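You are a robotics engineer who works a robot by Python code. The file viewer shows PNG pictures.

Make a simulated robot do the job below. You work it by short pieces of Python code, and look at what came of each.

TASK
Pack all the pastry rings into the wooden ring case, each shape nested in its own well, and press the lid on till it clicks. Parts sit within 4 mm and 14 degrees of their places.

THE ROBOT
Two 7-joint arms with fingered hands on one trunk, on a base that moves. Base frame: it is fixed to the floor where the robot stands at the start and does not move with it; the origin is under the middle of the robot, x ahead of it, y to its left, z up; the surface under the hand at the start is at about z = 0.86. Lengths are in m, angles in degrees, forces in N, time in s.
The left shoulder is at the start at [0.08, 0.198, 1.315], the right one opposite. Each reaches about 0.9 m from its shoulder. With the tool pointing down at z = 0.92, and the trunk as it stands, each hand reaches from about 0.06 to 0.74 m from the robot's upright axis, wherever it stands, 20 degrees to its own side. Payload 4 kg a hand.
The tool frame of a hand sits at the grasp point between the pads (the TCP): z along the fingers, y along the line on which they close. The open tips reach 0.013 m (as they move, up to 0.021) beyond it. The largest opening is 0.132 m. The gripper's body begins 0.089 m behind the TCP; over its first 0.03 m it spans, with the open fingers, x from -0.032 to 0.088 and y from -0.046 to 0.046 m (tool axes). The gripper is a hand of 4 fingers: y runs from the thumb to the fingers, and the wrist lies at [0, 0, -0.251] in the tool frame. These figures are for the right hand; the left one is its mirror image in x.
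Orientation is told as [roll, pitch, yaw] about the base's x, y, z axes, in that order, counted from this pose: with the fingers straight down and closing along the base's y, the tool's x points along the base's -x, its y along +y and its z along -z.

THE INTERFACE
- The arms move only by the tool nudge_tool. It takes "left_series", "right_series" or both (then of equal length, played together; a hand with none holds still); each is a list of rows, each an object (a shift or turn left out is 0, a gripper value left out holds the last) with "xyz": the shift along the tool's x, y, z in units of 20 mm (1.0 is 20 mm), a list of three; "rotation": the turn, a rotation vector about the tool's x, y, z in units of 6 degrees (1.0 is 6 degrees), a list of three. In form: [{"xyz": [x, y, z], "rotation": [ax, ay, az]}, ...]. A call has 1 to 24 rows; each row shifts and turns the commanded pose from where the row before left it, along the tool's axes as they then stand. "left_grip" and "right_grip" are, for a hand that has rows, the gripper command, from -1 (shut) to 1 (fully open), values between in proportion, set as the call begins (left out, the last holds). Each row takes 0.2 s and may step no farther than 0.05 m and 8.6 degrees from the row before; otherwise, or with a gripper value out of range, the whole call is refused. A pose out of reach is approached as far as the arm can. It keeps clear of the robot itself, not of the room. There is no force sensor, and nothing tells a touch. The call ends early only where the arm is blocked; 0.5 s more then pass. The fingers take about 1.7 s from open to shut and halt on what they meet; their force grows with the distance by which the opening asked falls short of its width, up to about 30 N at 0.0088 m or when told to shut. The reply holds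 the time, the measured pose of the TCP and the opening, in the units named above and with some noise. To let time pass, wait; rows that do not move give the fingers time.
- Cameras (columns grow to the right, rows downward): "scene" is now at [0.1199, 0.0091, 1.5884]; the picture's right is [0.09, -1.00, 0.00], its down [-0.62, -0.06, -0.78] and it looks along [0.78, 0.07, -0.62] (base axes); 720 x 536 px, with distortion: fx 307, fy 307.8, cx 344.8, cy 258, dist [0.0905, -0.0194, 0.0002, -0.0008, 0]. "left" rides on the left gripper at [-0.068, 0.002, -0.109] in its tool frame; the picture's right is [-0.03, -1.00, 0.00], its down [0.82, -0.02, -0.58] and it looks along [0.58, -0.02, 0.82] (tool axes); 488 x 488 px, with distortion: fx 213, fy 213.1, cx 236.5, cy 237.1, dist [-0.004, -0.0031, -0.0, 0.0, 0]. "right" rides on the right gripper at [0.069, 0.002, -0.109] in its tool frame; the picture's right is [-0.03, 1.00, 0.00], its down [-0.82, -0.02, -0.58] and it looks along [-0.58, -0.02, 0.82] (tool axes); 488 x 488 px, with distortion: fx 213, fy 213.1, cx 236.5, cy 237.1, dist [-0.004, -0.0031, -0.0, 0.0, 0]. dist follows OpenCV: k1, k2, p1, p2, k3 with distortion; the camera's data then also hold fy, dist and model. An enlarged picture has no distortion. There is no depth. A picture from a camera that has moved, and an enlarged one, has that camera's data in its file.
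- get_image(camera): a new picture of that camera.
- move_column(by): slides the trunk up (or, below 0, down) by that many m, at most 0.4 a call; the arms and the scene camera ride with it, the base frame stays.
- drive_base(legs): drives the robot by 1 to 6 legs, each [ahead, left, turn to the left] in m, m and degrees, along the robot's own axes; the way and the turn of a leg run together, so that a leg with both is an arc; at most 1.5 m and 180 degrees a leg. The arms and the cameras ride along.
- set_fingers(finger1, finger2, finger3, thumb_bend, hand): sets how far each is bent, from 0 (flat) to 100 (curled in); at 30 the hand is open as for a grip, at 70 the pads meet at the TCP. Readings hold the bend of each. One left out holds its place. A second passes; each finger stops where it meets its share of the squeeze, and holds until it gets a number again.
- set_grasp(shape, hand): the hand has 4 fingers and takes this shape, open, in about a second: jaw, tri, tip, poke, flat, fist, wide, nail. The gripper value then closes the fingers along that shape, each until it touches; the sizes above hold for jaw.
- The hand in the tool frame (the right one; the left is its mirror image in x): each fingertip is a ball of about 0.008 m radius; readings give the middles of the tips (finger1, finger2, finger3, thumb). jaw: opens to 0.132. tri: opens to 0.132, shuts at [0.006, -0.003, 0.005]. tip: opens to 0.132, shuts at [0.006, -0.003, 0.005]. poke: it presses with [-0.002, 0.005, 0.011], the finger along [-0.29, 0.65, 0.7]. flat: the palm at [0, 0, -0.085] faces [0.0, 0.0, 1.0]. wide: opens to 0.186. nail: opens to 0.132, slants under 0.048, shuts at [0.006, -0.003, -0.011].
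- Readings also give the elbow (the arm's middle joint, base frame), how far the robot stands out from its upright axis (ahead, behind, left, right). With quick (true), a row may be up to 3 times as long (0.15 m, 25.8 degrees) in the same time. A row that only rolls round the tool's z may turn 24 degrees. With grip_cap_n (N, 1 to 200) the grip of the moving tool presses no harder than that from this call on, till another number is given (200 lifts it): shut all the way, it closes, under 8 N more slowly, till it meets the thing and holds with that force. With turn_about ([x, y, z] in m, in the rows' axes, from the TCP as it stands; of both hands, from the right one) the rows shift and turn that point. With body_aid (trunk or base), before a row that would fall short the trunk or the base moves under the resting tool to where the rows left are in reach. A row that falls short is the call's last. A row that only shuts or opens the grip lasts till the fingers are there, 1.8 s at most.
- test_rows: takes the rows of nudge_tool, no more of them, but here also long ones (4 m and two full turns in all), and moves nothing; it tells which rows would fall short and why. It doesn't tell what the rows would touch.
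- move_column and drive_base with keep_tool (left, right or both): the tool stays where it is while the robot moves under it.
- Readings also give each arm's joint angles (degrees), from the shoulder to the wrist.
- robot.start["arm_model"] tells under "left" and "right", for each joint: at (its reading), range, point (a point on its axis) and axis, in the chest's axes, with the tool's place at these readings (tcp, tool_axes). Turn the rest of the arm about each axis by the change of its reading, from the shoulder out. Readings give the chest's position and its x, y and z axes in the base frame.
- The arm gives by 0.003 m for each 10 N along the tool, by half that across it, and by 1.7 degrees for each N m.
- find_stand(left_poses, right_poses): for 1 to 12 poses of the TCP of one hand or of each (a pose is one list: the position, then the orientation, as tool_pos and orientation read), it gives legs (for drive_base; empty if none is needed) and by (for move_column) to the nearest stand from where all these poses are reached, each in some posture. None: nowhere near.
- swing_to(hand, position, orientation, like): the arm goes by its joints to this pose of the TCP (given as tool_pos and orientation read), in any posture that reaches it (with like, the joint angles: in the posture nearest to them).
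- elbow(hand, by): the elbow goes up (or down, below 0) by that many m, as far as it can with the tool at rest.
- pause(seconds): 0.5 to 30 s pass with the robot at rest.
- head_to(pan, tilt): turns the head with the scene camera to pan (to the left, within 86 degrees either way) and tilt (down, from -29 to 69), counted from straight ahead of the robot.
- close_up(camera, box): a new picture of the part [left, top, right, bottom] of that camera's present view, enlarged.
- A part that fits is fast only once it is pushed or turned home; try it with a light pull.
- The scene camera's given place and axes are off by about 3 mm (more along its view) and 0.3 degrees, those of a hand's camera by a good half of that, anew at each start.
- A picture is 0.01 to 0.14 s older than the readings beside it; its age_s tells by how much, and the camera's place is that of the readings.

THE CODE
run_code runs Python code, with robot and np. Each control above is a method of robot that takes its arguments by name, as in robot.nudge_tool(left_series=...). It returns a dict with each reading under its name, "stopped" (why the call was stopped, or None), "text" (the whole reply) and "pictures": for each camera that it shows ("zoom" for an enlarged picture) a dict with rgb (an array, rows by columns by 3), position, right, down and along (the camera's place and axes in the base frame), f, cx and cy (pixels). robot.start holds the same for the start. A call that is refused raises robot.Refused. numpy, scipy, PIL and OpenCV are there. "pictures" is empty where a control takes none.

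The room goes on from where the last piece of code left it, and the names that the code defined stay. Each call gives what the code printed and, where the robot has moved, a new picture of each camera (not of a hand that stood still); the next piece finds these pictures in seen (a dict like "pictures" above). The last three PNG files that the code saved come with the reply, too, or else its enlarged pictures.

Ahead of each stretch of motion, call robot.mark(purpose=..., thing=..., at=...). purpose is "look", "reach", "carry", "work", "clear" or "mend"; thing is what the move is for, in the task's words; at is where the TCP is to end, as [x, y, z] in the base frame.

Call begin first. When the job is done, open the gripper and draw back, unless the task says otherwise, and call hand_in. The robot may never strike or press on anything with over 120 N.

Request:
begin()

```text
The code runs in /workdir/runs/start0.
time_s: 0.0
left_tool_pos: [0.4097, 0.3516, 0.9868]
left_orientation: [0.0, 0.0, -0.1]
left_width: 0.1321
left_shape: jaw
left_bend: [30.0, 30.0, 30.0, 30.0]
left_fingertips: [[-0.0185, 0.0743, 0.0049], [0.0182, 0.074, 0.0045], [0.0184, -0.0743, 0.0051], [-0.0181, -0.0743, 0.005]]
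left_joint angles: [25.2, -32.9, 95.4, 55.4, 73.3, -162.9, 138.1]
left_elbow: [0.1482, 0.2294, 1.1299]
right_tool_pos: [0.6173, -0.0226, 0.9855]
right_orientation: [0.0, 0.0, 0.0]
right_width: 0.1319
right_shape: jaw
right_bend: [30.0, 30.0, 30.0, 30.0]
right_fingertips: [[0.018, 0.074, 0.0051], [-0.0178, 0.0745, 0.0052], [-0.0182, -0.0742, 0.0048], [0.0184, -0.0732, 0.0051]]
right_joint angles: [-18.0, 43.6, 11.7, 62.8, 105.9, 163.7, 33.9]
right_elbow: [0.342, -0.1141, 1.1292]
trunk travel left (down, up): [-0.724, 0.116]
robot x, y, heading: [-0.0013, 0.0022, 0.3]
stands out: [0.677, 0.275, 0.435, 0.282]
chest position: [0.003, 0.0012, 1.3139]
chest axes: [[1.0, 0.0, -0.0025], [0.0, 1.0, -0.0009], [0.0025, 0.0009, 1.0]]
head pan, tilt: [5.2, 38.2]
at 0 s; pictures: scene, right, left
```

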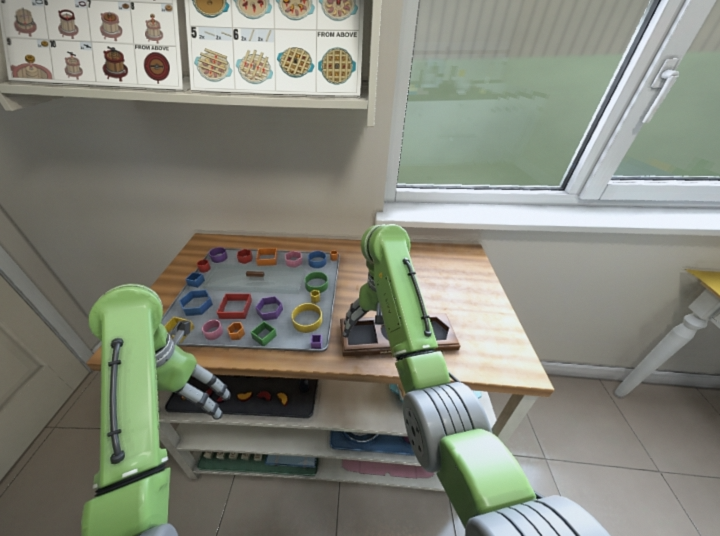

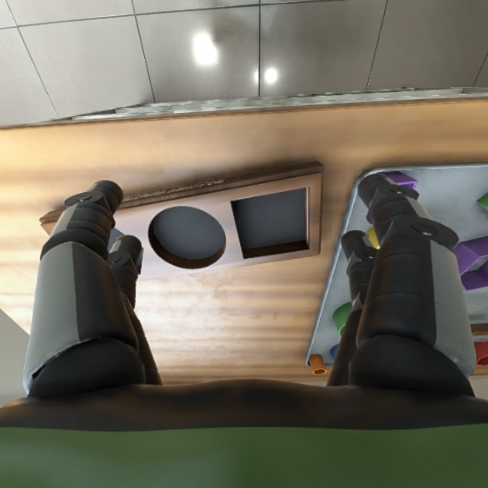

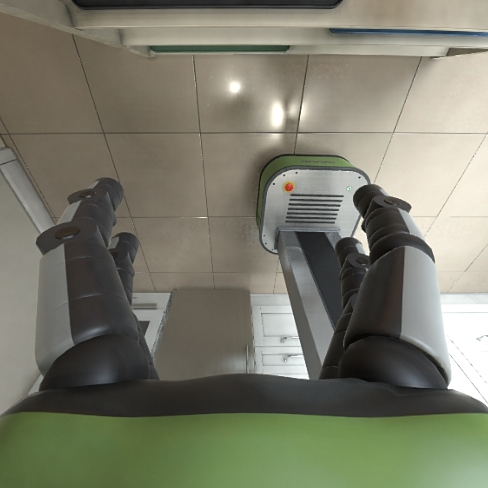

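```python
print(robot.start.keys())
for k,v in robot.start.items():
    if k not in ('pictures','text'): print(k,v)
for k,v in robot.start['pictures'].items():
    print(k,{a:b for a,b in v.items() if a!='rgb'})
r=robot.close_up(camera='scene',box=[150,225,350,375])
print({a:b for a,b in r['pictures']['zoom'].items() if a!='rgb'})
r2=robot.close_up(camera='scene',box=[325,265,485,385])
r3=robot.close_up(camera='scene',box=[0,0,200,150])
```

```text
dict_keys(['stopped', 'text', 'time_s', 'left_tool_pos', 'left_orientation', 'left_width', 'left_shape', 'left_bend', 'left_fingertips', 'left_joint angles', 'left_elbow', 'right_tool_pos', 'right_orientation', 'right_width', 'right_shape', 'right_bend', 'right_fingertips', 'right_joint angles', 'right_elbow', 'trunk travel left (down, up)', 'robot x, y, heading', 'stands out', 'chest position', 'chest axes', 'head pan, tilt', 'pictures', 'arm_model'])
stopped None
time_s 0.0
left_tool_pos [0.4097, 0.3516, 0.9868]
left_orientation [0.0, 0.0, -0.1]
left_width 0.1321
left_shape jaw
left_bend [30.0, 30.0, 30.0, 30.0]
left_fingertips [[-0.0185, 0.0743, 0.0049], [0.0182, 0.074, 0.0045], [0.0184, -0.0743, 0.0051], [-0.0181, -0.0743, 0.005]]
left_joint angles [25.2, -32.9, 95.4, 55.4, 73.3, -162.9, 138.1]
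left_elbow [0.1482, 0.2294, 1.1299]
right_tool_pos [0.6173, -0.0226, 0.9855]
right_orientation [0.0, 0.0, 0.0]
right_width 0.1319
right_shape jaw
right_bend [30.0, 30.0, 30.0, 30.0]
right_fingertips [[0.018, 0.074, 0.0051], [-0.0178, 0.0745, 0.0052], [-0.0182, -0.0742, 0.0048], [0.0184, -0.0732, 0.0051]]
right_joint angles [-18.0, 43.6, 11.7, 62.8, 105.9, 163.7, 33.9]
right_elbow [0.342, -0.1141, 1.1292]
trunk travel left (down, up) [-0.724, 0.116]
robot x, y, heading [-0.0013, 0.0022, 0.3]
stands out [0.677, 0.275, 0.435, 0.282]
chest position [0.003, 0.0012, 1.3139]
chest axes [[1.0, 0.0, -0.0025], [0.0, 1.0, -0.0009], [0.0025, 0.0009, 1.0]]
head pan, tilt [5.2, 38.2]
arm_model {'left': {'at': [25.16, -32.92, 95.37, 55.45, 73.29, -162.87, 138.11], 'range': [[-107.0, 107.0], [-66.0, 124.0], [-26.0, 95.0], [2.0, 147.0], [-164.0, 164.0], [-164.0, 164.0], [-172.0, 172.0]], 'point': [[0.0765, 0.1963, 0.1006], [0.0767, 0.1964, 0.0005], [-0.0055, 0.1577, -0.1407], [0.1444, 0.2281, -0.186], [0.2378, 0.272, -0.1719], [0.4035, 0.3498, -0.0743], [0.4038, 0.3499, -0.1443]], 'axis': [[-0.0025, -0.0009, 1.0], [0.4251, -0.9052, 0.0003], [0.4251, -0.9052, 0.0003], [0.4251, -0.9052, 0.0003], [-0.7987, -0.3752, -0.4703], [-0.6468, -0.5787, 0.4967], [-0.0044, -0.001, 1.0]], 'slides': [False, False, False, False, False, False, False], 'tcp': [0.4046, 0.3501, -0.3256], 'tool_axes': [[-1.0, 0.0001, -0.0044], [0.0001, 1.0, 0.001], [0.0044, 0.001, -1.0]]}, 'right': {'at': [-17.97, 43.61, 11.69, 62.8, 105.93, 163.73, 33.91], 'range': [[-107.0, 107.0], [-66.0, 124.0], [-26.0, 95.0], [2.0, 147.0], [-164.0, 164.0], [-164.0, 164.0], [-172.0, 172.0]], 'point': [[0.0765, -0.1987, 0.1002], [0.0767, -0.1987, 0.0002], [0.1872, -0.1628, -0.1211], [0.3382, -0.1139, -0.1867], [0.4363, -0.0821, -0.1722], [0.6101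, -0.0257, -0.074], [0.6104, -0.0256, -0.144]], 'axis': [[0.0025, 0.0009, -1.0], [0.3084, -0.9512, 0.0], [0.3084, -0.9512, 0.0], [0.3084, -0.9512, 0.0], [0.8379, 0.2717, 0.4733], [0.7207, 0.4835, -0.4968], [0.0041, 0.0009, -1.0]], 'slides': [False, False, False, False, False, False, False], 'tcp': [0.6111, -0.0255, -0.3254], 'tool_axes': [[-1.0, 0.0, -0.0041], [0.0, 1.0, 0.0009], [0.0041, 0.0009, -1.0]]}}
scene {'position': array([0.1199, 0.0091, 1.5884]), 'right': array([ 8.99e-02, -9.96e-01,  6.00e-04]), 'down': array([-0.6181, -0.0563, -0.7841]), 'along': array([ 0.781 ,  0.0701, -0.6206]), 'f': 307.0, 'cx': 344.8, 'cy': 258.0, 'fy': 307.8, 'dist': array([ 0.0905, -0.0194,  0.0002, -0.0008,  0.    ]), 'model': 'radial', 'age_s': 0.019}
right {'position': array([ 0.5466, -0.0219,  1.0964]), 'right': array([ 0.0243,  0.9997, -0.001 ]), 'down': array([ 0.8169, -0.0193,  0.5765]), 'along': array([ 0.5763, -0.0149, -0.8171]), 'f': 213.0, 'cx': 236.5, 'cy': 237.1, 'fy': 213.1, 'dist': array([-0.004 , -0.0031, -0.    ,  0.    ,  0.    ]), 'model': 'radial', 'age_s': 0.016}
left {'position': array([0.4784, 0.3539, 1.0966]), 'right': array([ 2.660e-02, -9.997e-01, -8.000e-04]), 'down': array([-0.816 , -0.0222,  0.5776]), 'along': array([-0.5774, -0.0148, -0.8163]), 'f': 213.0, 'cx': 236.5, 'cy': 237.1, 'fy': 213.1, 'dist': array([-0.004 , -0.0031, -0.    ,  0.    ,  0.    ]), 'model': 'radial', 'age_s': 0.029}
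{'position': array([0.1199, 0.0091, 1.5884]), 'right': array([ 8.99e-02, -9.96e-01,  6.00e-04]), 'down': array([-0.6181, -0.0563, -0.7841]), 'along': array([ 0.781 ,  0.0701, -0.6206]), 'f': 1118.7, 'cx': 693.9, 'cy': 119.8, 'age_s': 0.019}
at 0 s; pictures: 002_zoom.png, 003_zoom.png, 004_zoom.png
```

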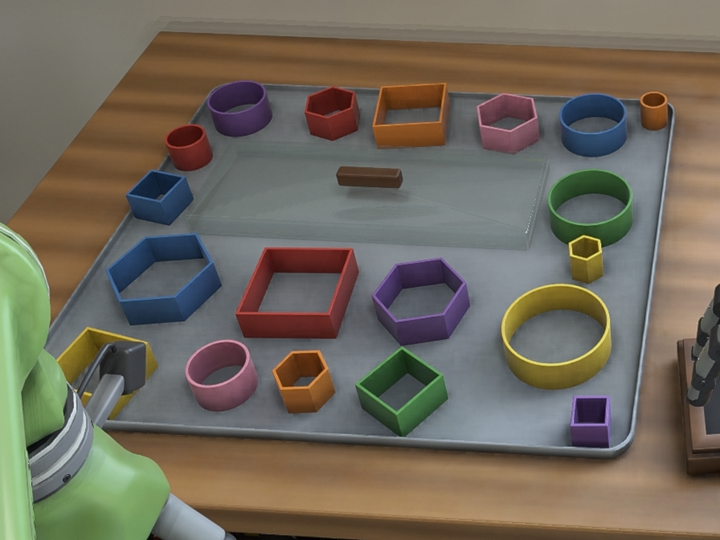

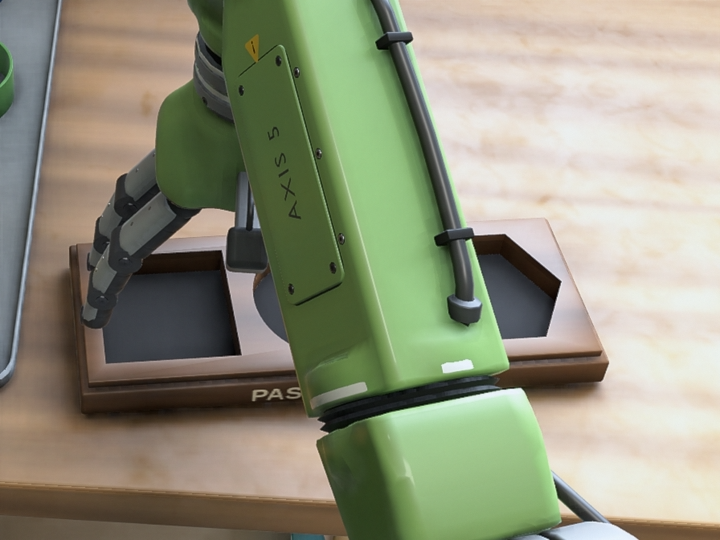

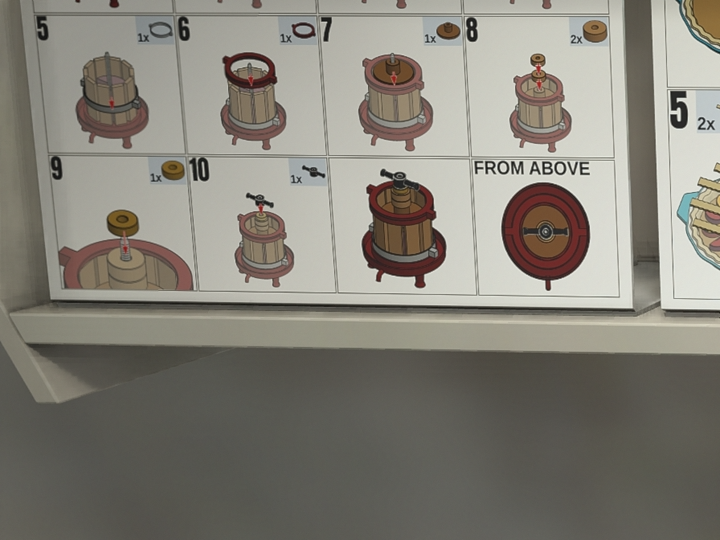

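```python
import cv2, pickle
from PIL import Image
Z={}
def zoom(cam,box,name=None):
    r=robot.close_up(camera=cam,box=box)
    p=r['pictures']['zoom']
    if name: Z[name]=p
    return p
zoom('scene',[155,235,275,325],'s_a')
zoom('scene',[230,235,350,325],'s_b')
zoom('scene',[155,280,275,370],'s_c')
for k in Z: print(k,Z[k]['rgb'].shape,Z[k]['f'],Z[k]['cx'],Z[k]['cy'])
```

```text
s_a (540, 720, 3) 1862.5 1127.6 138.3
s_b (540, 720, 3) 1852.6 686.1 138.4
s_c (540, 720, 3) 1869.1 1128.8 -129.3
at 0 s; pictures: 005_zoom.png, 006_zoom.png, 007_zoom.png
```

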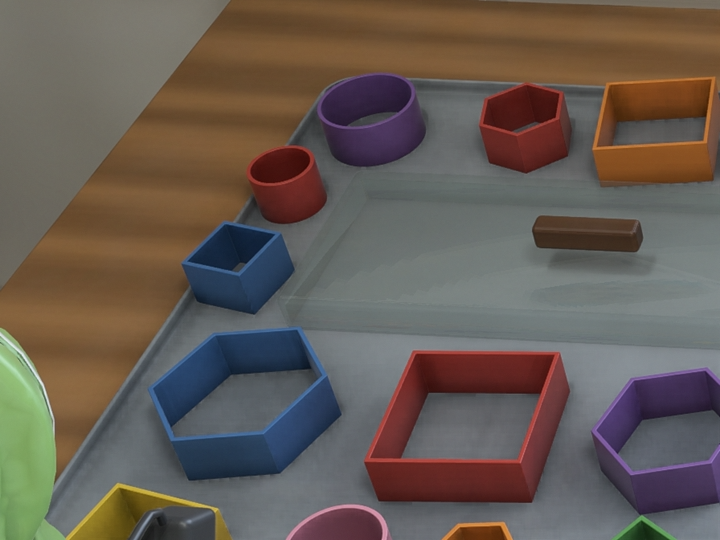

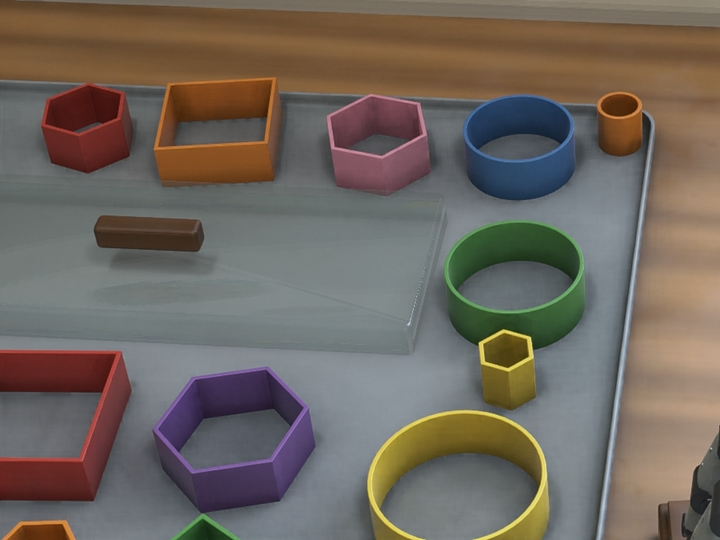

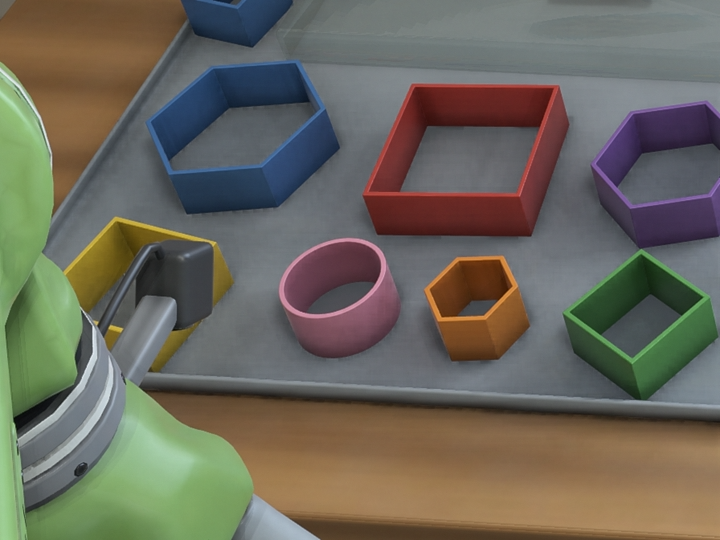

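```python
zoom('scene',[230,280,350,370],'s_d')
zoom('right',[20,110,340,330],'r_a')
zoom('right',[190,140,350,300],'r_b')
for k in Z: print(k,Z[k]['rgb'].shape,Z[k]['f'],Z[k]['cx'],Z[k]['cy'])
```

```text
s_a (540, 720, 3) 1862.5 1127.6 138.3
s_b (540, 720, 3) 1852.6 686.1 138.4
s_c (540, 720, 3) 1869.1 1128.8 -129.3
s_d (540, 720, 3) 1864.9 688.2 -131.3
r_a (488, 488, 3) 321.9 331.0 270.2
r_b (488, 488, 3) 648.3 141.6 296.1
at 0 s; pictures: 008_zoom.png, 009_zoom.png, 010_zoom.png
```

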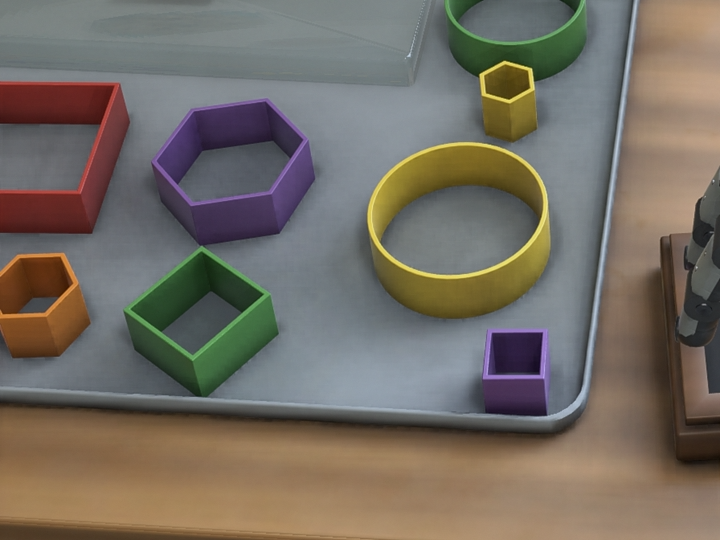

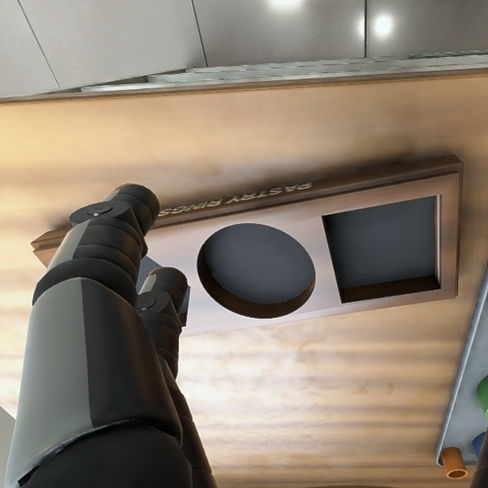

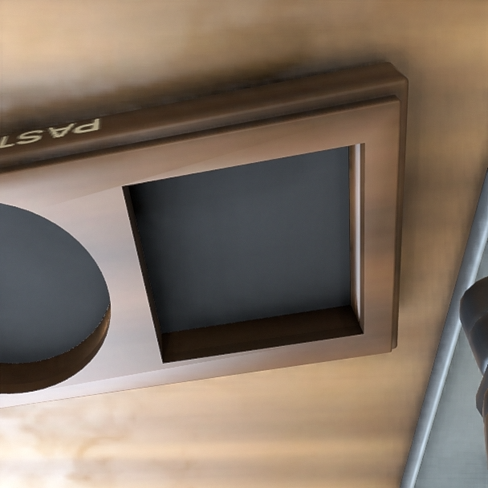

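```python
Z['s_case']=r2['pictures']['zoom']; Z['s_all']=r['pictures']['zoom']
def ray(p,u,v):
    f=p['f']; fy=p.get('fy',f)
    if 'dist' in p and p['dist'] is not None:
        K=np.array([[f,0,p['cx']],[0,fy,p['cy']],[0,0,1.]])
        x,y=cv2.undistortPoints(np.array([[[u,v]]],float),K,np.array(p['dist'],float))[0,0]
    else: x,y=(u-p['cx'])/f,(v-p['cy'])/fy
    d=x*np.array(p['right'])+y*np.array(p['down'])+np.array(p['along'])
    return np.array(p['position'],float),d/np.linalg.norm(d)
def hit(p,u,v,z):
    o,d=ray(p,u,v); return o+d*(z-o[2])/d[2]
def proj(p,P):
    P=np.atleast_2d(P)-np.array(p['position'])
    x=P@np.array(p['right']); y=P@np.array(p['down']); w=P@np.array(p['along'])
    x=x/w;y=y/w
    if 'dist' in p and p['dist'] is not None:
        k1,k2,p1,p2,k3=p['dist']; r2_=x*x+y*y; s=1+k1*r2_+k2*r2_**2+k3*r2_**3
        x,y=x*s+2*p1*x*y+p2*(r2_+2*x*x), y*s+p1*(r2_+2*y*y)+2*p2*x*y
    return np.stack([x*p['f']+p['cx'],y*p.get('fy',p['f'])+p['cy']],1)
def tri(*obs):
    A=np.zeros((3,3));b=np.zeros(3);L=[]
    for p,u,v in obs:
        o,d=ray(p,u,v); M=np.eye(3)-np.outer(d,d);A+=M;b+=M@o;L.append((o,M))
    X=np.linalg.solve(A,b); return X,[round(float(np.linalg.norm(M@(X-o))),4) for o,M in L]
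np.set_printoptions(precision=4,suppress=True,linewidth=160)
sc=Z['s_case'];rb=Z['r_b']
print(tri((sc,104,362),(rb,365,143)))
print(tri((sc,241,355),(rb,122,186)))
print(tri((sc,223,250),(rb,163,363)))
print('bottom far right',tri((sc,220,270),(rb,163,333)))
print('case bottom near left',tri((sc,82,414),(rb,390,62)))
print('orange ring',tri((Z['s_b'],620,105),(Z['r_a'],457,473)))
for z in (0.86,0.87,0.88,0.89):
    print(z,[hit(Z['s_a'],u,v,z)[:2] for u,v in [(412,351),(561,352),(521,462),(365,460)]])
```

```text
(array([0.6293, 0.0482, 0.8893]), [0.003, 0.003])
(array([ 0.6573, -0.0344,  0.8644]), [0.0019, 0.0019])
(array([ 0.6401, -0.019 ,  0.9851]), [0.0028, 0.0028])
bottom far right (array([ 0.7005, -0.0193,  0.8968]), [0.0041, 0.0041])
case bottom near left (array([0.6103, 0.0603, 0.8633]), [0.0036, 0.0036])
orange ring (array([1.005 , 0.1293, 0.9075]), [0.0006, 0.0006])
0.86 [array([0.8129, 0.4668]), array([0.8196, 0.3848]), array([0.7398, 0.3792]), array([0.7338, 0.46  ])]
0.87 [array([0.8034, 0.4605]), array([0.81  , 0.3797]), array([0.7313, 0.3742]), array([0.7254, 0.4538])]
0.88 [array([0.7939, 0.4542]), array([0.8004, 0.3745]), array([0.7228, 0.3691]), array([0.717 , 0.4476])]
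0.89 [array([0.7844, 0.4479]), array([0.7908, 0.3694]), array([0.7143, 0.364 ]), array([0.7085, 0.4415])]
at 0 s; pictures: none, as the robot has not moved
```

```python
zoom('left',[130,0,430,300],'l_base')
zoom('scene',[140,360,340,510],'s_shelf')
zoom('scene',[330,360,570,540],'s_shelf2')
```

```text
Traceback (most recent call last):
  File "code5", line 4, in <module>
    zoom('scene',[330,360,570,540],'s_shelf2')
    ~~~~^^^^^^^^^^^^^^^^^^^^^^^^^^^^^^^^^^^^^^
  File "code2", line 6, in zoom
    r=robot.close_up(camera=cam,box=box)
Refused: 540 is not a number from 0 to 536
at 0 s; pictures: 011_zoom.png, 012_zoom.png
```

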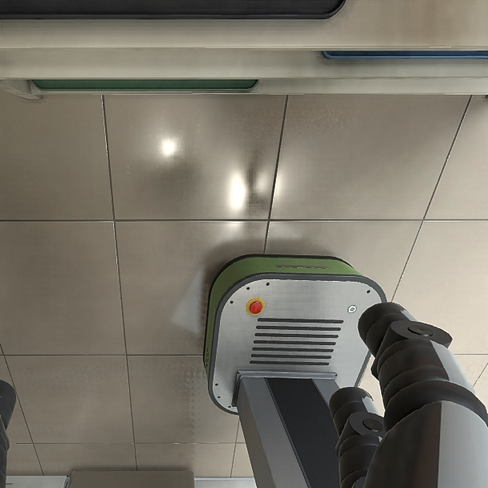

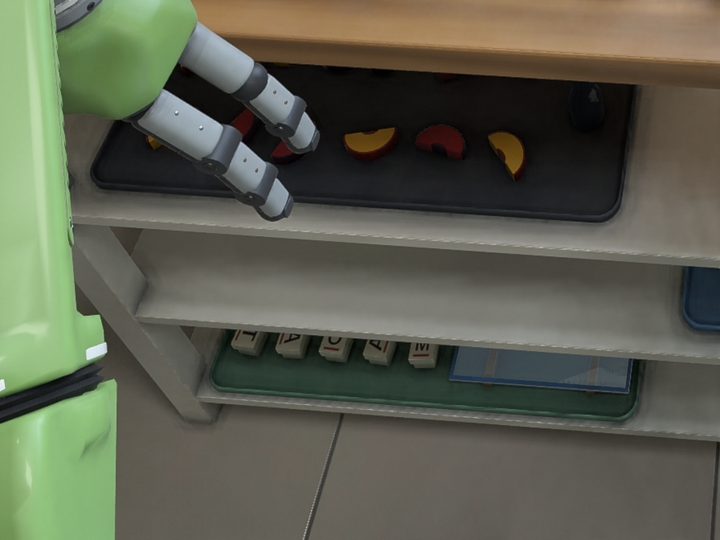

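```python
lb=Z['l_base']; ss=Z['s_shelf']; S0=robot.start['pictures']['scene']
for z in (0.0,0.03,0.06): print('base front',z,hit(lb,300,254,z))
print('leg foot',hit(ss,185,420,0),hit(ss,215,424,0),hit(lb,40,98,0))
for z in (0.05,0.1,0.15,0.2): print('shelf low',z,hit(ss,400,413,z),hit(lb,200,94,z))
print('table edge',hit(S0,87,362,0.86),hit(S0,553,390,0.86),hit(S0,196,233,0.86),hit(S0,481,245,0.86))
am=robot.start['arm_model']
P=np.array(am['right']['point']); print([np.linalg.norm(P[i+1]-P[i]) for i in range(6)])
# rough ring tops
rough={'sq_red':('s_a',465,405),'hx_blue':('s_a',240,383),'sq_blue':('s_a',233,250),'rd_red':('s_a',282,166),'rd_purple':('s_a',368,100),'hx_red':('s_a',523,110),
'sq_orange':('s_b',217,114),'hx_pink':('s_b',378,125),'rd_blue':('s_b',520,128),'rd_orange':('s_b',620,105),'rd_green':('s_b',515,264),'hx_yellow':('s_b',506,349),'hx_purple':('s_b',233,420),
'rd_yellow':('s_d',458,210),'sq_purple':('s_d',516,352),'sq_green':('s_d',198,302),'hx_orange':('s_c',472,288),'rd_pink':('s_c',333,280),'sq_yellow':('s_c',140,285),'lid':('s_a',587,225)}
for k,(n,u,v) in rough.items(): print(k,hit(Z[n],u,v,0.893))
for n,u,v in [('sq',165,303),('rd',325,292),('hx',485,285)]: print(n,hit(sc,u,v,0.89))
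```

```text
base front 0.0 [ 0.2174 -0.0487  0.    ]
base front 0.03 [ 0.2245 -0.0377  0.03  ]
base front 0.06 [ 0.2317 -0.0267  0.06  ]
leg foot [0.5573 0.7096 0.    ] [0.5566 0.6721 0.    ] [0.5675 0.6832 0.    ]
shelf low 0.05 [0.5729 0.4419 0.05  ] [0.5806 0.2917 0.05  ]
shelf low 0.1 [0.5581 0.4278 0.1   ] [0.5757 0.2947 0.1   ]
shelf low 0.15 [0.5434 0.4138 0.15  ] [0.5709 0.2977 0.15  ]
shelf low 0.2 [0.5287 0.3997 0.2   ] [0.566  0.3007 0.2   ]
table edge [0.548  0.7133 0.86  ] [ 0.5731 -0.4545  0.86  ] [1.1471 0.7231 0.86  ] [ 1.1684 -0.4403  0.86  ]
[np.float64(0.10000019999979999), np.float64(0.16796651452000783), np.float64(0.17174274366039458), np.float64(0.10413980987115352), np.float64(0.20743827997744288), np.float64(0.07000071428207)]
sq_red [0.7464 0.4041 0.893 ]
hx_blue [0.751  0.5253 0.893 ]
sq_blue [0.8495 0.5767 0.893 ]
rd_red [0.9235 0.5824 0.893 ]
rd_purple [0.9905 0.5582 0.893 ]
hx_red [0.9893 0.4594 0.893 ]
sq_orange [0.993  0.3771 0.893 ]
hx_pink [0.9911 0.2761 0.893 ]
rd_blue [0.996  0.1893 0.893 ]
rd_orange [1.0245 0.1314 0.893 ]
rd_green [0.8741 0.1724 0.893 ]
hx_yellow [0.8077 0.1664 0.893 ]
hx_purple [0.7449 0.2959 0.893 ]
rd_yellow [0.7176 0.1754 0.893 ]
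sq_purple [0.6369 0.1336 0.893 ]
sq_green [0.6515 0.2852 0.893 ]
hx_orange [0.6541 0.3652 0.893 ]
rd_pink [0.6528 0.4319 0.893 ]
sq_yellow [0.6418 0.5206 0.893 ]
lid [0.8882 0.3864 0.893 ]
sq [0.6724 0.0122 0.89  ]
rd [ 0.6899 -0.0865  0.89  ]
hx [ 0.7045 -0.1864  0.89  ]
at 0 s; pictures: none, as the robot has not moved
```

```python
lib=r'''
import numpy as np, cv2
from scipy.optimize import least_squares
from scipy.spatial.transform import Rotation as Rot
from scipy.ndimage import map_coordinates, gaussian_filter1d
from PIL import Image
HUE={'red':(358,14,0.42),'orange':(28,9,0.55),'yellow':(50,10,0.5),'green':(122,30,0.3),'blue':(212,16,0.42),'purple':(272,20,0.33),'pink':(335,16,0.2)}
def ringness(rgb,col):
    hsv=cv2.cvtColor(rgb.astype(np.float32)/255,cv2.COLOR_RGB2HSV)
    h0,dh,s0=HUE[col]
    d=np.abs((hsv[...,0]-h0+180)%360-180)
    return np.clip((dh*1.5-d)/(dh*0.7),0,1)*np.clip((hsv[...,1]-s0*0.6)/(s0*0.6),0,1)
def nsides(name): return {'sq':4,'hx':6,'rd':0}[name[:2]]
def outline(n,a,m=72):
    # points and tangents of a polygon with apothem a, one face normal along +x
    if n==0:
        t=np.arange(m)*2*np.pi/m
        return np.c_[a*np.cos(t),a*np.sin(t)],np.c_[-np.sin(t),np.cos(t)]
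    k=m//n; s=(np.linspace(-.85,.85,k))*a*np.tan(np.pi/n);P=[];T=[]
    for i in range(n):
        c,sn=np.cos(2*np.pi*i/n),np.sin(2*np.pi*i/n)
        P.append(np.c_[a*c-s*sn,a*sn+s*c]);T.append(np.tile([-sn,c],(k,1)))
    return np.vstack(P),np.vstack(T)
def gauge(n,xy):
    if n==0: return np.linalg.norm(xy,axis=-1)
    t=np.arange(n)*2*np.pi/n
    return (xy@np.array([np.cos(t),np.sin(t)])).max(-1)
def pr(p,P):
    P=np.atleast_2d(P)-p['position']; w=P@p['along']
    return np.c_[(P@p['right'])/w*p['f']+p['cx'],(P@p['down'])/w*p['f']+p['cy']]
def rays(p,uv):
    return ((uv[:,0:1]-p['cx'])/p['f'])*p['right']+((uv[:,1:2]-p['cy'])/p['f'])*p['down']+p['along']
def ringR(m): return Rot.from_rotvec(np.radians([m.get('rx',0),m.get('ry',0),0])).as_matrix()@Rot.from_euler('z',m['yaw'],degrees=True).as_matrix()
def ring_pts(m,cam=None):
    # m: x,y,z = middle of the TOP rim
    n=m['n'];P=[];T=[];K=[]
    for k,(a,z) in enumerate([(m['a'],0),(m['a'],-m['h']),(m['a']-m['t'],0),(m['a']-m['t'],-m['h'])]):
        p,t=outline(n,a);P.append(np.c_[p,np.full(len(p),z)]);T.append(np.c_[t,np.zeros(len(p))]);K+=[k]*len(p)
    zs=-np.linspace(.12,.88,7)*m['h']
    if n:
        r=m['a']/np.cos(np.pi/n); an=[(i+.5)*2*np.pi/n for i in range(n)]
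    else:
        r=m['a']; c=ringR(m).T@(cam-np.array([m['x'],m['y'],m['z']])); d=np.hypot(c[0],c[1]); b=np.arctan2(c[1],c[0]); e=np.arccos(min(1,r/d)); an=[b-e,b+e]
    for t in an:
        P.append(np.c_[np.full(7,r*np.cos(t)),np.full(7,r*np.sin(t)),zs]);T.append(np.tile([0,0,1.],(7,1)));K+=[4]*7
    R=ringR(m)
    return np.vstack(P)@R.T+[m['x'],m['y'],m['z']],np.vstack(T)@R.T,np.array(K)
def ring_hit(m,o,D):
    R=ringR(m);o=R.T@(o-np.array([m['x'],m['y'],m['z']]));D=D@R
    zs=-np.linspace(0,1,25)*m['h']; s=(zs[None]-o[2])/D[:,2:3]
    g=gauge(m['n'],o[:2]+s[...,None]*D[:,None,:2])
    return (g.min(1)<=m['a'])&(g.max(1)>=m['a']-m['t'])
def sample(img,uv):
    if img.ndim==2: return map_coordinates(img,[uv[...,1],uv[...,0]],order=1,mode='nearest')
    return np.stack([map_coordinates(img[...,c],[uv[...,1],uv[...,0]],order=1,mode='nearest') for c in range(img.shape[2])],-1)
def prep(p,col):
    if 'lab' not in p: p['lab']=cv2.GaussianBlur(cv2.cvtColor(p['rgb'].astype(np.float32)/255,cv2.COLOR_RGB2Lab),(0,0),0.7)
    if col and 'm_'+col not in p: p['m_'+col]=cv2.GaussianBlur(ringness(p['rgb'],col),(0,0),0.8)
def ring_edges(m,p,col,w,excl=None):
    prep(p,col)
    P,T,K=ring_pts(m,p['position']);uv=pr(p,P);t=pr(p,P+T*1e-4)-uv;t/=np.linalg.norm(t,axis=1,keepdims=True)+1e-12
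    nr=np.c_[t[:,1],-t[:,0]]
    A=ring_hit(m,p['position'],rays(p,uv+nr*.6));B=ring_hit(m,p['position'],rays(p,uv-nr*.6))
    nr[A]*=-1  # normal points out of the ring
    H,W=p['rgb'].shape[:2]
    ok=(A!=B)&(uv[:,0]>3)&(uv[:,0]<W-4)&(uv[:,1]>3)&(uv[:,1]<H-4)
    ok&=~ring_hit(m,p['position'],rays(p,uv+nr*3))
    if excl is not None: ok&=~excl(p,uv,P)
    idx=np.where(ok)[0]
    if len(idx)==0: return idx,np.zeros((0,2)),np.zeros((0,2)),0
    s=np.arange(-w-4,w+4.01,.5);Q=uv[idx,None]+s[None,:,None]*nr[idx,None]
    M=sample(p['m_'+col],Q);L=sample(p['lab'],Q)
    G=np.linalg.norm(np.gradient(L,axis=1)*[1,.7,.7],axis=2)
    step=np.zeros_like(M);step[:,6:-6]=(M[:,:-12]+M[:,1:-11])/2-(M[:,12:]+M[:,11:-1])/2
    sc=G*np.clip(step,0,1)*np.exp(-.5*(s/(w*1.2))**2)
    j=np.clip(sc.argmax(1),1,len(s)-2);ii=np.arange(len(idx))
    good=(step[ii,j]>.4)&(G[ii,j]>.6)
    a,b,c=G[ii,j-1],G[ii,j],G[ii,j+1];den=a-2*b+c
    off=np.where(den<-1e-6,.5*(a-c)/np.where(den<-1e-6,den,-1),0).clip(-1,1)
    E=uv[idx]+(s[j]+off*.5)[:,None]*nr[idx]
    return idx[good],E[good],nr[idx][good],len(idx)
SC={'x':1e-3,'y':1e-3,'z':1e-3,'a':1e-3,'h':1e-3,'t':1e-3,'yaw':1,'rx':1,'ry':1}
def fit_ring(m,pics,col,free,ws=(14,9,6,4,3),excl=None,prior=None):
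    m=dict(m);free=[f for f in free if not(f=='yaw' and m['n']==0)];m0=dict(m)
    for w in ws:
        obs=[(p,)+ring_edges(m,p,col,w,excl) for p in pics]
        def res(x):
            mm=dict(m)
            for f,v in zip(free,x): mm[f]=m[f]+v*SC[f] if f in m else v*SC[f]
            out=[((pr(p,ring_pts(mm,p['position'])[0][i])-E)*nr).sum(1) for p,i,E,nr,_ in obs if len(i)]
            out.append(np.array(x)*.02)
            if prior: out.append(np.array([(mm[f]-m0.get(f,0))/sg for f,sg in prior.items()]))
            return np.concatenate(out)
        r=least_squares(res,np.zeros(len(free)),loss='cauchy',f_scale=max(.7,w/5))
        for f,v in zip(free,r.x): m[f]=m.get(f,0)+v*SC[f]
    m['rms']=float(np.median(np.abs(r.fun))*1.48);m['cnt']=sum(len(o[1]) for o in obs);m['of']=sum(o[4] for o in obs)
    return m,obs
def draw(p,ms,obs=None,scale=1):
    im=cv2.resize(p['rgb'],None,fx=scale,fy=scale,interpolation=cv2.INTER_CUBIC).copy()
    for m in ms:
        P,T,K=ring_pts(m,p['position'])
        for u,v in (pr(p,P[(K==0)|(K==1)|(K==2)])+.5)*scale-.5:
            if abs(u)<5000 and abs(v)<5000: cv2.circle(im,(int(round(u)),int(round(v))),0 if scale<2 else 1,(255,255,255),-1)
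    for o in obs or []:
        if o[0] is p:
            for u,v in (o[2]+.5)*scale-.5: cv2.circle(im,(int(round(u)),int(round(v))),1,(0,255,255),-1)
    return im
def save(im,name): Image.fromarray(im).save(name)
def fm(m): return ' '.join('%s=%.1f'%(k,m[k]/SC[k]) for k in SC if k in m)+' rms=%.2f n=%d/%d'%(m.get('rms',0),m.get('cnt',0),m.get('of',0))
'''
open('lib1.py','w').write(lib); exec(lib)
init={'sq_red':(39,4),'hx_blue':(41,13),'sq_blue':(18,-22),'rd_red':(17,0),'rd_purple':(27,0),'hx_red':(22,30),'sq_orange':(29,10),'hx_pink':(29,-15),'rd_blue':(32,0),'rd_orange':(13,0),'rd_green':(37,0),'hx_yellow':(12,-20),'hx_purple':(35,12),'rd_yellow':(42,0),'sq_purple':(13,5),'sq_green':(24,45),'hx_orange':(17,5),'rd_pink':(22,0),'sq_yellow':(34,-15)}
RG={};OB=[]
pics=[Z[k] for k in ('s_a','s_b','s_c','s_d')]
for k,(a,yaw) in init.items():
    n,u,v=rough[k];c=hit(Z[n],u,v,0.893)
    m=dict(n=nsides(k),x=c[0],y=c[1],z=0.893,a=a/1000,h=0.03,t=0.002,yaw=yaw)
    m,obs=fit_ring(m,pics,k[3:],['x','y','a','h','yaw'],ws=(16,12,9,6,4,3))
    RG[k]=m;OB+=obs;print(k,fm(m))
save(np.vstack([np.hstack([draw(Z[k],RG.values()) for k in kk]) for kk in (('s_a','s_b'),('s_c','s_d'))]),'fit0.png')
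```

```text
sq_red x=746.7 y=404.4 z=893.0 a=38.6 h=29.7 t=2.0 yaw=4.4 rms=0.20 n=436/436
hx_blue x=752.0 y=527.3 z=893.0 a=38.7 h=29.8 t=2.0 yaw=11.4 rms=0.24 n=301/301
sq_blue x=851.6 y=578.9 z=893.0 a=18.7 h=29.8 t=2.0 yaw=-10.7 rms=0.08 n=133/133
rd_red x=924.4 y=584.1 z=893.0 a=18.8 h=29.6 t=2.0 yaw=0.0 rms=0.10 n=95/95
rd_purple x=990.7 y=559.7 z=893.0 a=28.7 h=29.9 t=2.0 yaw=0.0 rms=0.11 n=108/116
hx_red x=991.1 y=461.2 z=893.0 a=23.7 h=29.6 t=2.0 yaw=43.1 rms=0.11 n=200/200
sq_orange x=992.8 y=379.9 z=893.0 a=31.8 h=27.1 t=2.0 yaw=10.6 rms=0.31 n=212/266
hx_pink x=991.1 y=277.5 z=893.0 a=28.8 h=29.9 t=2.0 yaw=-11.2 rms=0.26 n=141/141
rd_blue x=997.0 y=190.7 z=893.0 a=33.6 h=29.9 t=2.0 yaw=0.0 rms=0.16 n=133/134
rd_orange x=1024.7 y=132.1 z=893.0 a=13.8 h=29.5 t=2.0 yaw=0.0 rms=0.12 n=97/97
rd_green x=873.5 y=173.2 z=893.0 a=38.6 h=29.9 t=2.0 yaw=0.0 rms=0.19 n=207/227
hx_yellow x=807.0 y=166.5 z=893.0 a=14.0 h=29.3 t=2.0 yaw=-16.0 rms=0.13 n=228/228
hx_purple x=746.4 y=297.6 z=893.0 a=33.6 h=29.9 t=2.0 yaw=16.7 rms=0.15 n=410/475
rd_yellow x=719.2 y=176.0 z=893.0 a=43.7 h=29.9 t=2.0 yaw=0.0 rms=0.23 n=253/262
sq_purple x=636.2 y=134.1 z=893.0 a=13.7 h=27.2 t=2.0 yaw=4.0 rms=0.57 n=100/122
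sq_green x=651.9 y=286.1 z=893.0 a=23.7 h=29.9 t=2.0 yaw=58.2 rms=0.16 n=284/284
hx_orange x=654.4 y=366.0 z=893.0 a=18.8 h=29.7 t=2.0 yaw=7.5 rms=0.19 n=265/265
rd_pink x=654.6 y=433.0 z=893.0 a=23.8 h=29.8 t=2.0 yaw=0.0 rms=0.23 n=162/163
sq_yellow x=635.9 y=523.6 z=893.0 a=38.5 h=29.6 t=2.0 yaw=-11.1 rms=0.09 n=62/171
at 0 s; pictures: fit0.png
```

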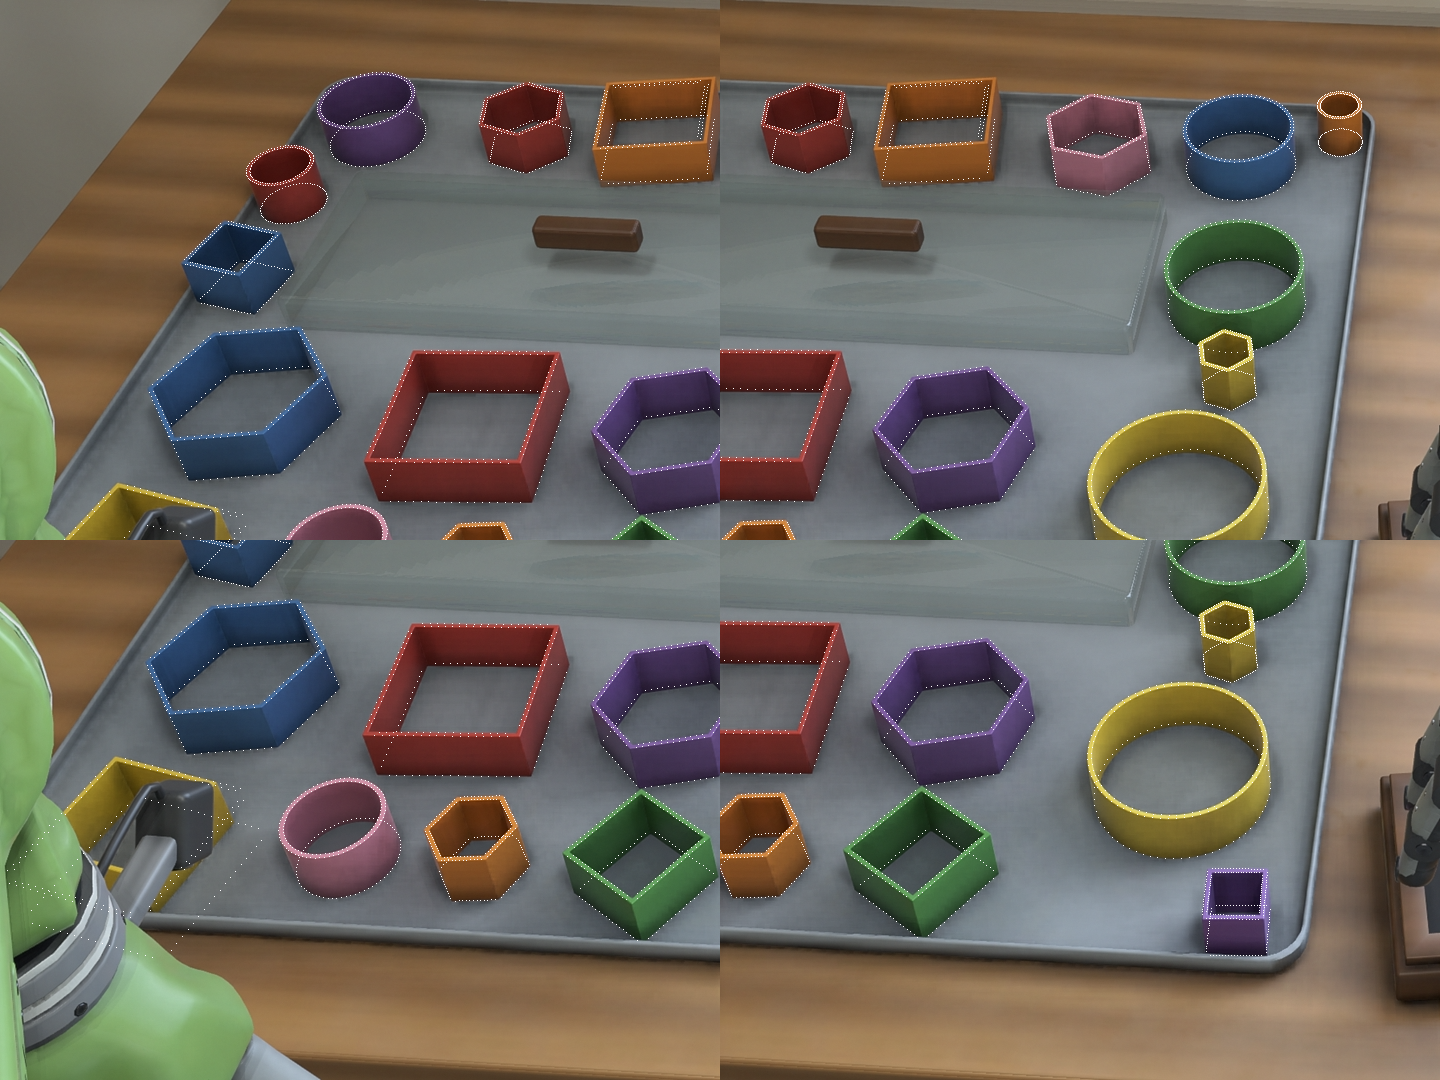

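```python
m=dict(RG['sq_orange'],a=0.0337,h=0.0298,yaw=10,y=0.379);m,_=fit_ring(m,pics,'orange',['x','y','a','yaw'],ws=(8,6,4,3));print(fm(m));RG['sq_orange']=m
c=[hit(Z['s_c'],u,v,0.893) for u,v in [(118,216),(216,241),(110,332)]];print(c,np.linalg.norm(c[0]-c[1]))
m=dict(RG['sq_yellow'],a=0.0287,h=0.0298,yaw=-11,x=0.647,y=0.5315);m,_=fit_ring(m,pics,'yellow',['x','y','yaw'],ws=(12,8,6,4,3));print(fm(m));RG['sq_yellow']=m
m=dict(RG['sq_purple'],a=0.0137,h=0.0298);m,_=fit_ring(m,pics,'purple',['x','y','yaw'],ws=(4,3));print(fm(m));RG['sq_purple']=m
save(np.vstack([np.hstack([draw(Z[k],RG.values()) for k in kk]) for kk in (('s_b','s_c'),)]),'fit0.png')
def fk(hand,q,full=False):
    a=am[hand];R=np.eye(3);t=np.zeros(3);pts=[]
    for p,ax,q0,qi in zip(a['point'],a['axis'],a['at'],q):
        p=np.array(p);ax=np.array(ax)/np.linalg.norm(ax);pts.append(R@p+t)
        Ri=Rot.from_rotvec(ax*np.radians(qi-q0)).as_matrix()
        t=R@(p-Ri@p)+t;R=R@Ri
    out=(R@np.array(a['tcp'])+t,R@np.array(a['tool_axes']).T)
    return out+(np.array(pts),) if full else out
R0=np.diag([-1.,1,-1])
def Rtool(rpy): return Rot.from_euler('xyz',rpy,degrees=True).as_matrix()@R0
def ik(hand,pos,R,q0):
    rg=np.array(am[hand]['range'])
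    def res(q):
        p,Rr=fk(hand,q);return np.r_[(p-pos)*1000,np.degrees(Rot.from_matrix(Rr@R.T).as_rotvec())*3,(q-q0)*.002]
    r=least_squares(res,np.clip(q0,rg[:,0]+.01,rg[:,1]-.01),bounds=(rg[:,0],rg[:,1]))
    return r.x,np.linalg.norm(r.fun[:6])
q0=np.array(am['left']['at'])
for dz in (0.1,0,-0.05,-0.1,-0.15,-0.2):
    q=q0.copy();best=None;lo=None
    for d in np.arange(0.3,0.7,0.01):
        q,e=ik('left',np.array([0.0765+d,0.197,0.885-1.314-dz]),Rtool([0,0,0]),q)
        if e<.5:
            best=(round(d,3),q.round(0)); lo=lo or round(d,3)
    print(dz,lo,best)
```

```text
x=995.0 y=378.5 z=893.0 a=33.6 h=29.8 t=2.0 yaw=10.5 rms=0.14 n=173/247
[array([0.6813, 0.5524, 0.893 ]), array([0.6705, 0.4977, 0.893 ]), array([0.6147, 0.5206, 0.893 ])] 0.055821255543586
x=647.5 y=531.4 z=893.0 a=28.7 h=29.8 t=2.0 yaw=-11.0 rms=0.11 n=99/167
x=636.4 y=134.2 z=893.0 a=13.7 h=29.8 t=2.0 yaw=4.4 rms=0.60 n=87/87
0.1 0.3 (np.float64(0.58), array([  0.,  54.,   3.,  17.,  26., -88., 116.]))
0 0.3 (np.float64(0.62), array([   0.,   66.,   -1.,   18.,   31., -100.,  121.]))
-0.05 0.3 (np.float64(0.63), array([   0.,   67.,    3.,   19.,   35., -108.,  125.]))
-0.1 0.36 (np.float64(0.64), array([   0.,   75.,   -2.,   21.,   38., -114.,  128.]))
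-0.15 0.44 (np.float64(0.64), array([   0.,   74.,    4.,   22.,   44., -124.,  133.]))
-0.2 0.47 (np.float64(0.64), array([   0.,   78.,    6.,   20.,   48., -131.,  138.]))
at 0 s; pictures: fit0.png
```

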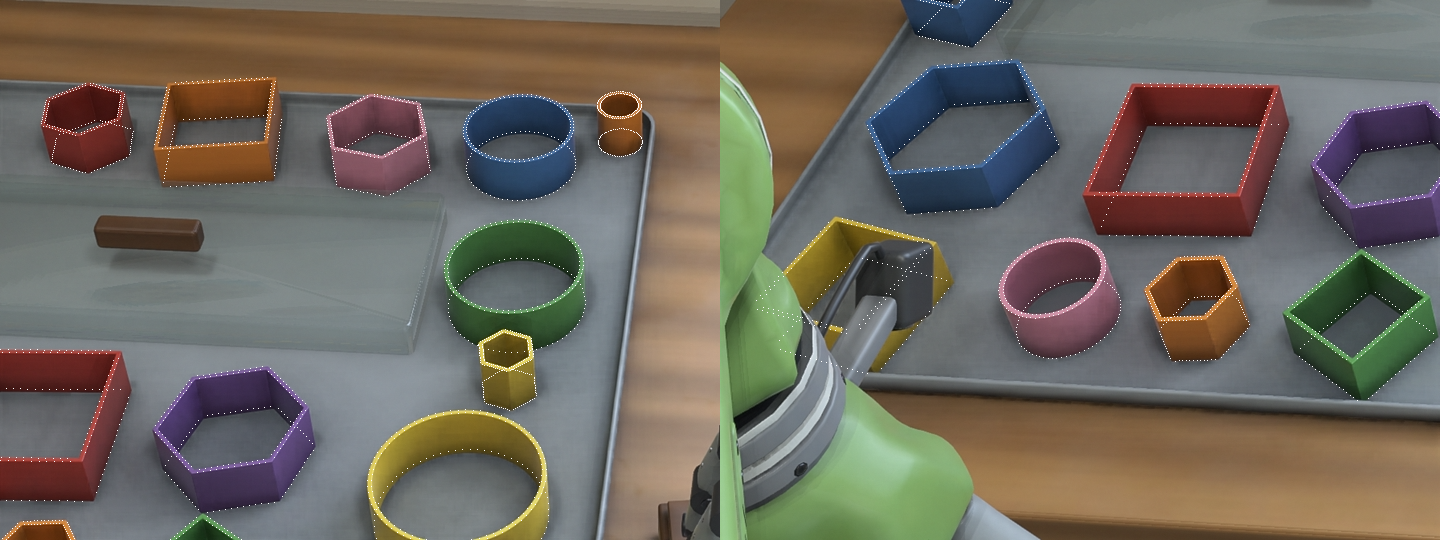

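```python
for dz in (0.1,0.05,0,-0.05):
  for zt in (0.885,0.93,0.97):
    okd=[]
    for rng in (np.arange(0.4,0.68,0.01),np.arange(0.4,0.05,-0.01)):
        q=np.array([0,-10,60,55,73,-150,138.])
        for d in rng:
            q,e=ik('left',np.array([0.0765+d,0.197,zt-1.314-dz]),Rtool([0,0,0]),q)
            if e<.5: okd.append((round(float(d),3),q.round(0)))
            else: break
    okd.sort(key=lambda t:t[0]);print(dz,zt,okd[0],okd[-1])
# base outline
for u,v in [(206,350),(207,300),(215,275),(240,257),(300,254),(340,262),(365,282)]: print(hit(lb,u,v,0.04))
for z in (0.2,0.22,0.25,0.28):
    print(z,[hit(lb,u,v,z)[:2] for u,v in [(211,360),(218,305),(235,283),(260,274),(350,277),(378,292),(215,395)]])
```

```text
0.1 0.885 (0.06, array([   0.,  -66.,   23.,  128.,   32., -103.,  122.])) (0.58, array([  0.,  54.,   1.,  21.,  27., -90., 117.]))
0.1 0.93 (0.06, array([   0.,  -66.,   21.,  138.,   37., -114.,  127.])) (0.6, array([  0.,  59.,  -0.,  21.,  29., -95., 119.]))
0.1 0.97 (0.06, array([   0.,  -66.,   21.,  146.,   44., -125.,  133.])) (0.61, array([   0.,   58.,    4.,   23.,   32., -103.,  122.]))
0.05 0.885 (0.06, array([   0.,  -66.,   21.,  139.,   38., -115.,  128.])) (0.6, array([  0.,  57.,   2.,  22.,  30., -97., 120.]))
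0.05 0.93 (0.06, array([   0.,  -66.,   21.,  147.,   46., -128.,  136.])) (0.62, array([  0.,  69.,  -7.,  19.,  30., -98., 120.]))
0.05 0.97 (0.08, array([   0.,  -66.,   33.,  146.,   61., -149.,  150.])) (0.63, array([   0.,   72.,   -5.,   20.,   33., -104.,  123.]))
0 0.885 (0.07, array([   0.,  -66.,   25.,  145.,   48., -132.,  138.])) (0.62, array([   0.,   66.,   -3.,   20.,   31., -101.,  121.]))
0 0.93 (0.08, array([   0.,  -66.,   34.,  147.,   66., -154.,  155.])) (0.63, array([   0.,   68.,   -1.,   21.,   34., -108.,  124.]))
0 0.97 (0.24, array([   0.,  -66.,   92.,   92.,   73., -163.,  163.])) (0.64, array([   0.,   78.,   -8.,   19.,   35., -109.,  125.]))
-0.05 0.885 (0.09, array([   0.,  -66.,   38.,  145.,   71., -160.,  161.])) (0.63, array([   0.,   67.,    1.,   21.,   35., -109.,  125.]))
-0.05 0.93 (0.34, array([   0.,  -39.,   95.,   62.,   74., -164.,  164.])) (0.64, array([   0.,   75.,   -3.,   19.,   37., -112.,  127.]))
Traceback (most recent call last):
  File "code9", line 11, in <module>
    okd.sort(key=lambda t:t[0]);print(dz,zt,okd[0],okd[-1])
                                            ~~~^^^
IndexError: list index out of range
at 0 s; pictures: none, as the robot has not moved
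```

```python
p=zoom('left',[245,140,385,280],'l_base2')
p=zoom('left',[100,0,260,100],'l_shelf')
```

```text
at 0 s; pictures: 013_zoom.png, 014_zoom.png
```

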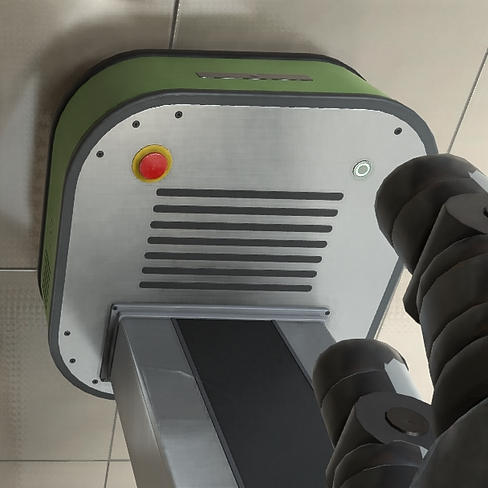

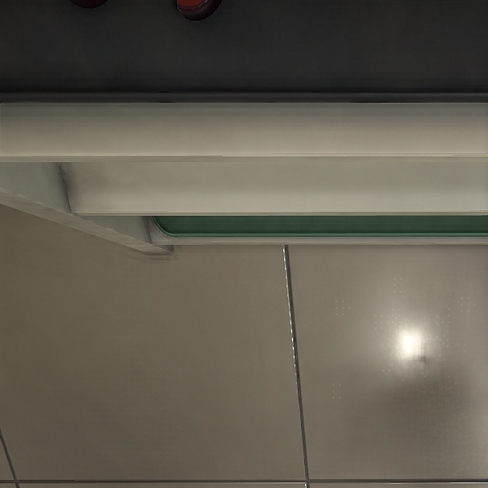

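```python
p=Z['l_base2']
top=[(49,340),(55,260),(62,185),(75,148),(105,113),(140,97),(175,90),(270,91),(365,95),(400,104),(425,125),(437,155),(385,310),(370,340),(55,370),(80,392),(110,398)]
for z in (0.22,0.25,0.28): print(z,np.array([hit(p,u,v,z)[:2] for u,v in top]).T)
bot=[(38,280),(45,200),(54,125),(70,92),(100,65),(150,50),(230,50),(310,53),(345,63)]
print(np.array([hit(p,u,v,0.03)[:2] for u,v in bot]).T)
ls=Z['l_shelf']
def edge_tri(p1,a1,b1,p2,a2):
    o,d1=ray(p1,*a1);_,d2=ray(p1,*b1);n=np.cross(d1,d2);o2,d=ray(p2,*a2);return o2+d*((o-o2)@n)/(d@n)
print(edge_tri(ls,(100,157),(480,153),ss,(400,240)))
print(edge_tri(ls,(100,214),(480,213),ss,(400,337)))
print(edge_tri(ls,(200,244),(480,243),ss,(400,412)))
```

```text
0.22 [[-0.1412 -0.0087  0.0995  0.1483  0.1925  0.2126  0.2218  0.2236  0.222   0.2126  0.1883  0.1514 -0.0764 -0.1285 -0.196  -0.2373 -0.248 ]
 [ 0.2235  0.2271  0.2283  0.2171  0.186   0.1472  0.1075 -0.0042 -0.1171 -0.1622 -0.2014 -0.2306 -0.2464 -0.2428  0.2097  0.1675  0.12  ]]
0.25 [[-0.12    0.008   0.1124  0.1596  0.2023  0.2217  0.2306  0.2324  0.2308  0.2217  0.1983  0.1626 -0.0574 -0.1078 -0.1729 -0.2129 -0.2231]
 [ 0.228   0.2315  0.2326  0.2218  0.1917  0.1543  0.1159  0.0081 -0.101  -0.1445 -0.1824 -0.2106 -0.2259 -0.2224  0.2146  0.1739  0.128 ]]
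0.28 [[-0.0988  0.0246  0.1254  0.1709  0.2121  0.2308  0.2394  0.2411  0.2396  0.2308  0.2082  0.1738 -0.0385 -0.087  -0.1498 -0.1884 -0.1983]
 [ 0.2325  0.2358  0.2369  0.2265  0.1975  0.1614  0.1244  0.0203 -0.0849 -0.1268 -0.1634 -0.1906 -0.2053 -0.202   0.2196  0.1803  0.136 ]]
[[-0.1531 -0.0083  0.1108  0.1593  0.1978  0.2198  0.2228  0.2218  0.2097]
 [ 0.2245  0.2251  0.222   0.2036  0.1655  0.0989 -0.0118 -0.1236 -0.1764]]
[0.5849 0.3668 0.4763]
[0.5799 0.4059 0.2569]
[0.5774 0.4456 0.038 ]
at 0 s; pictures: none, as the robot has not moved
```

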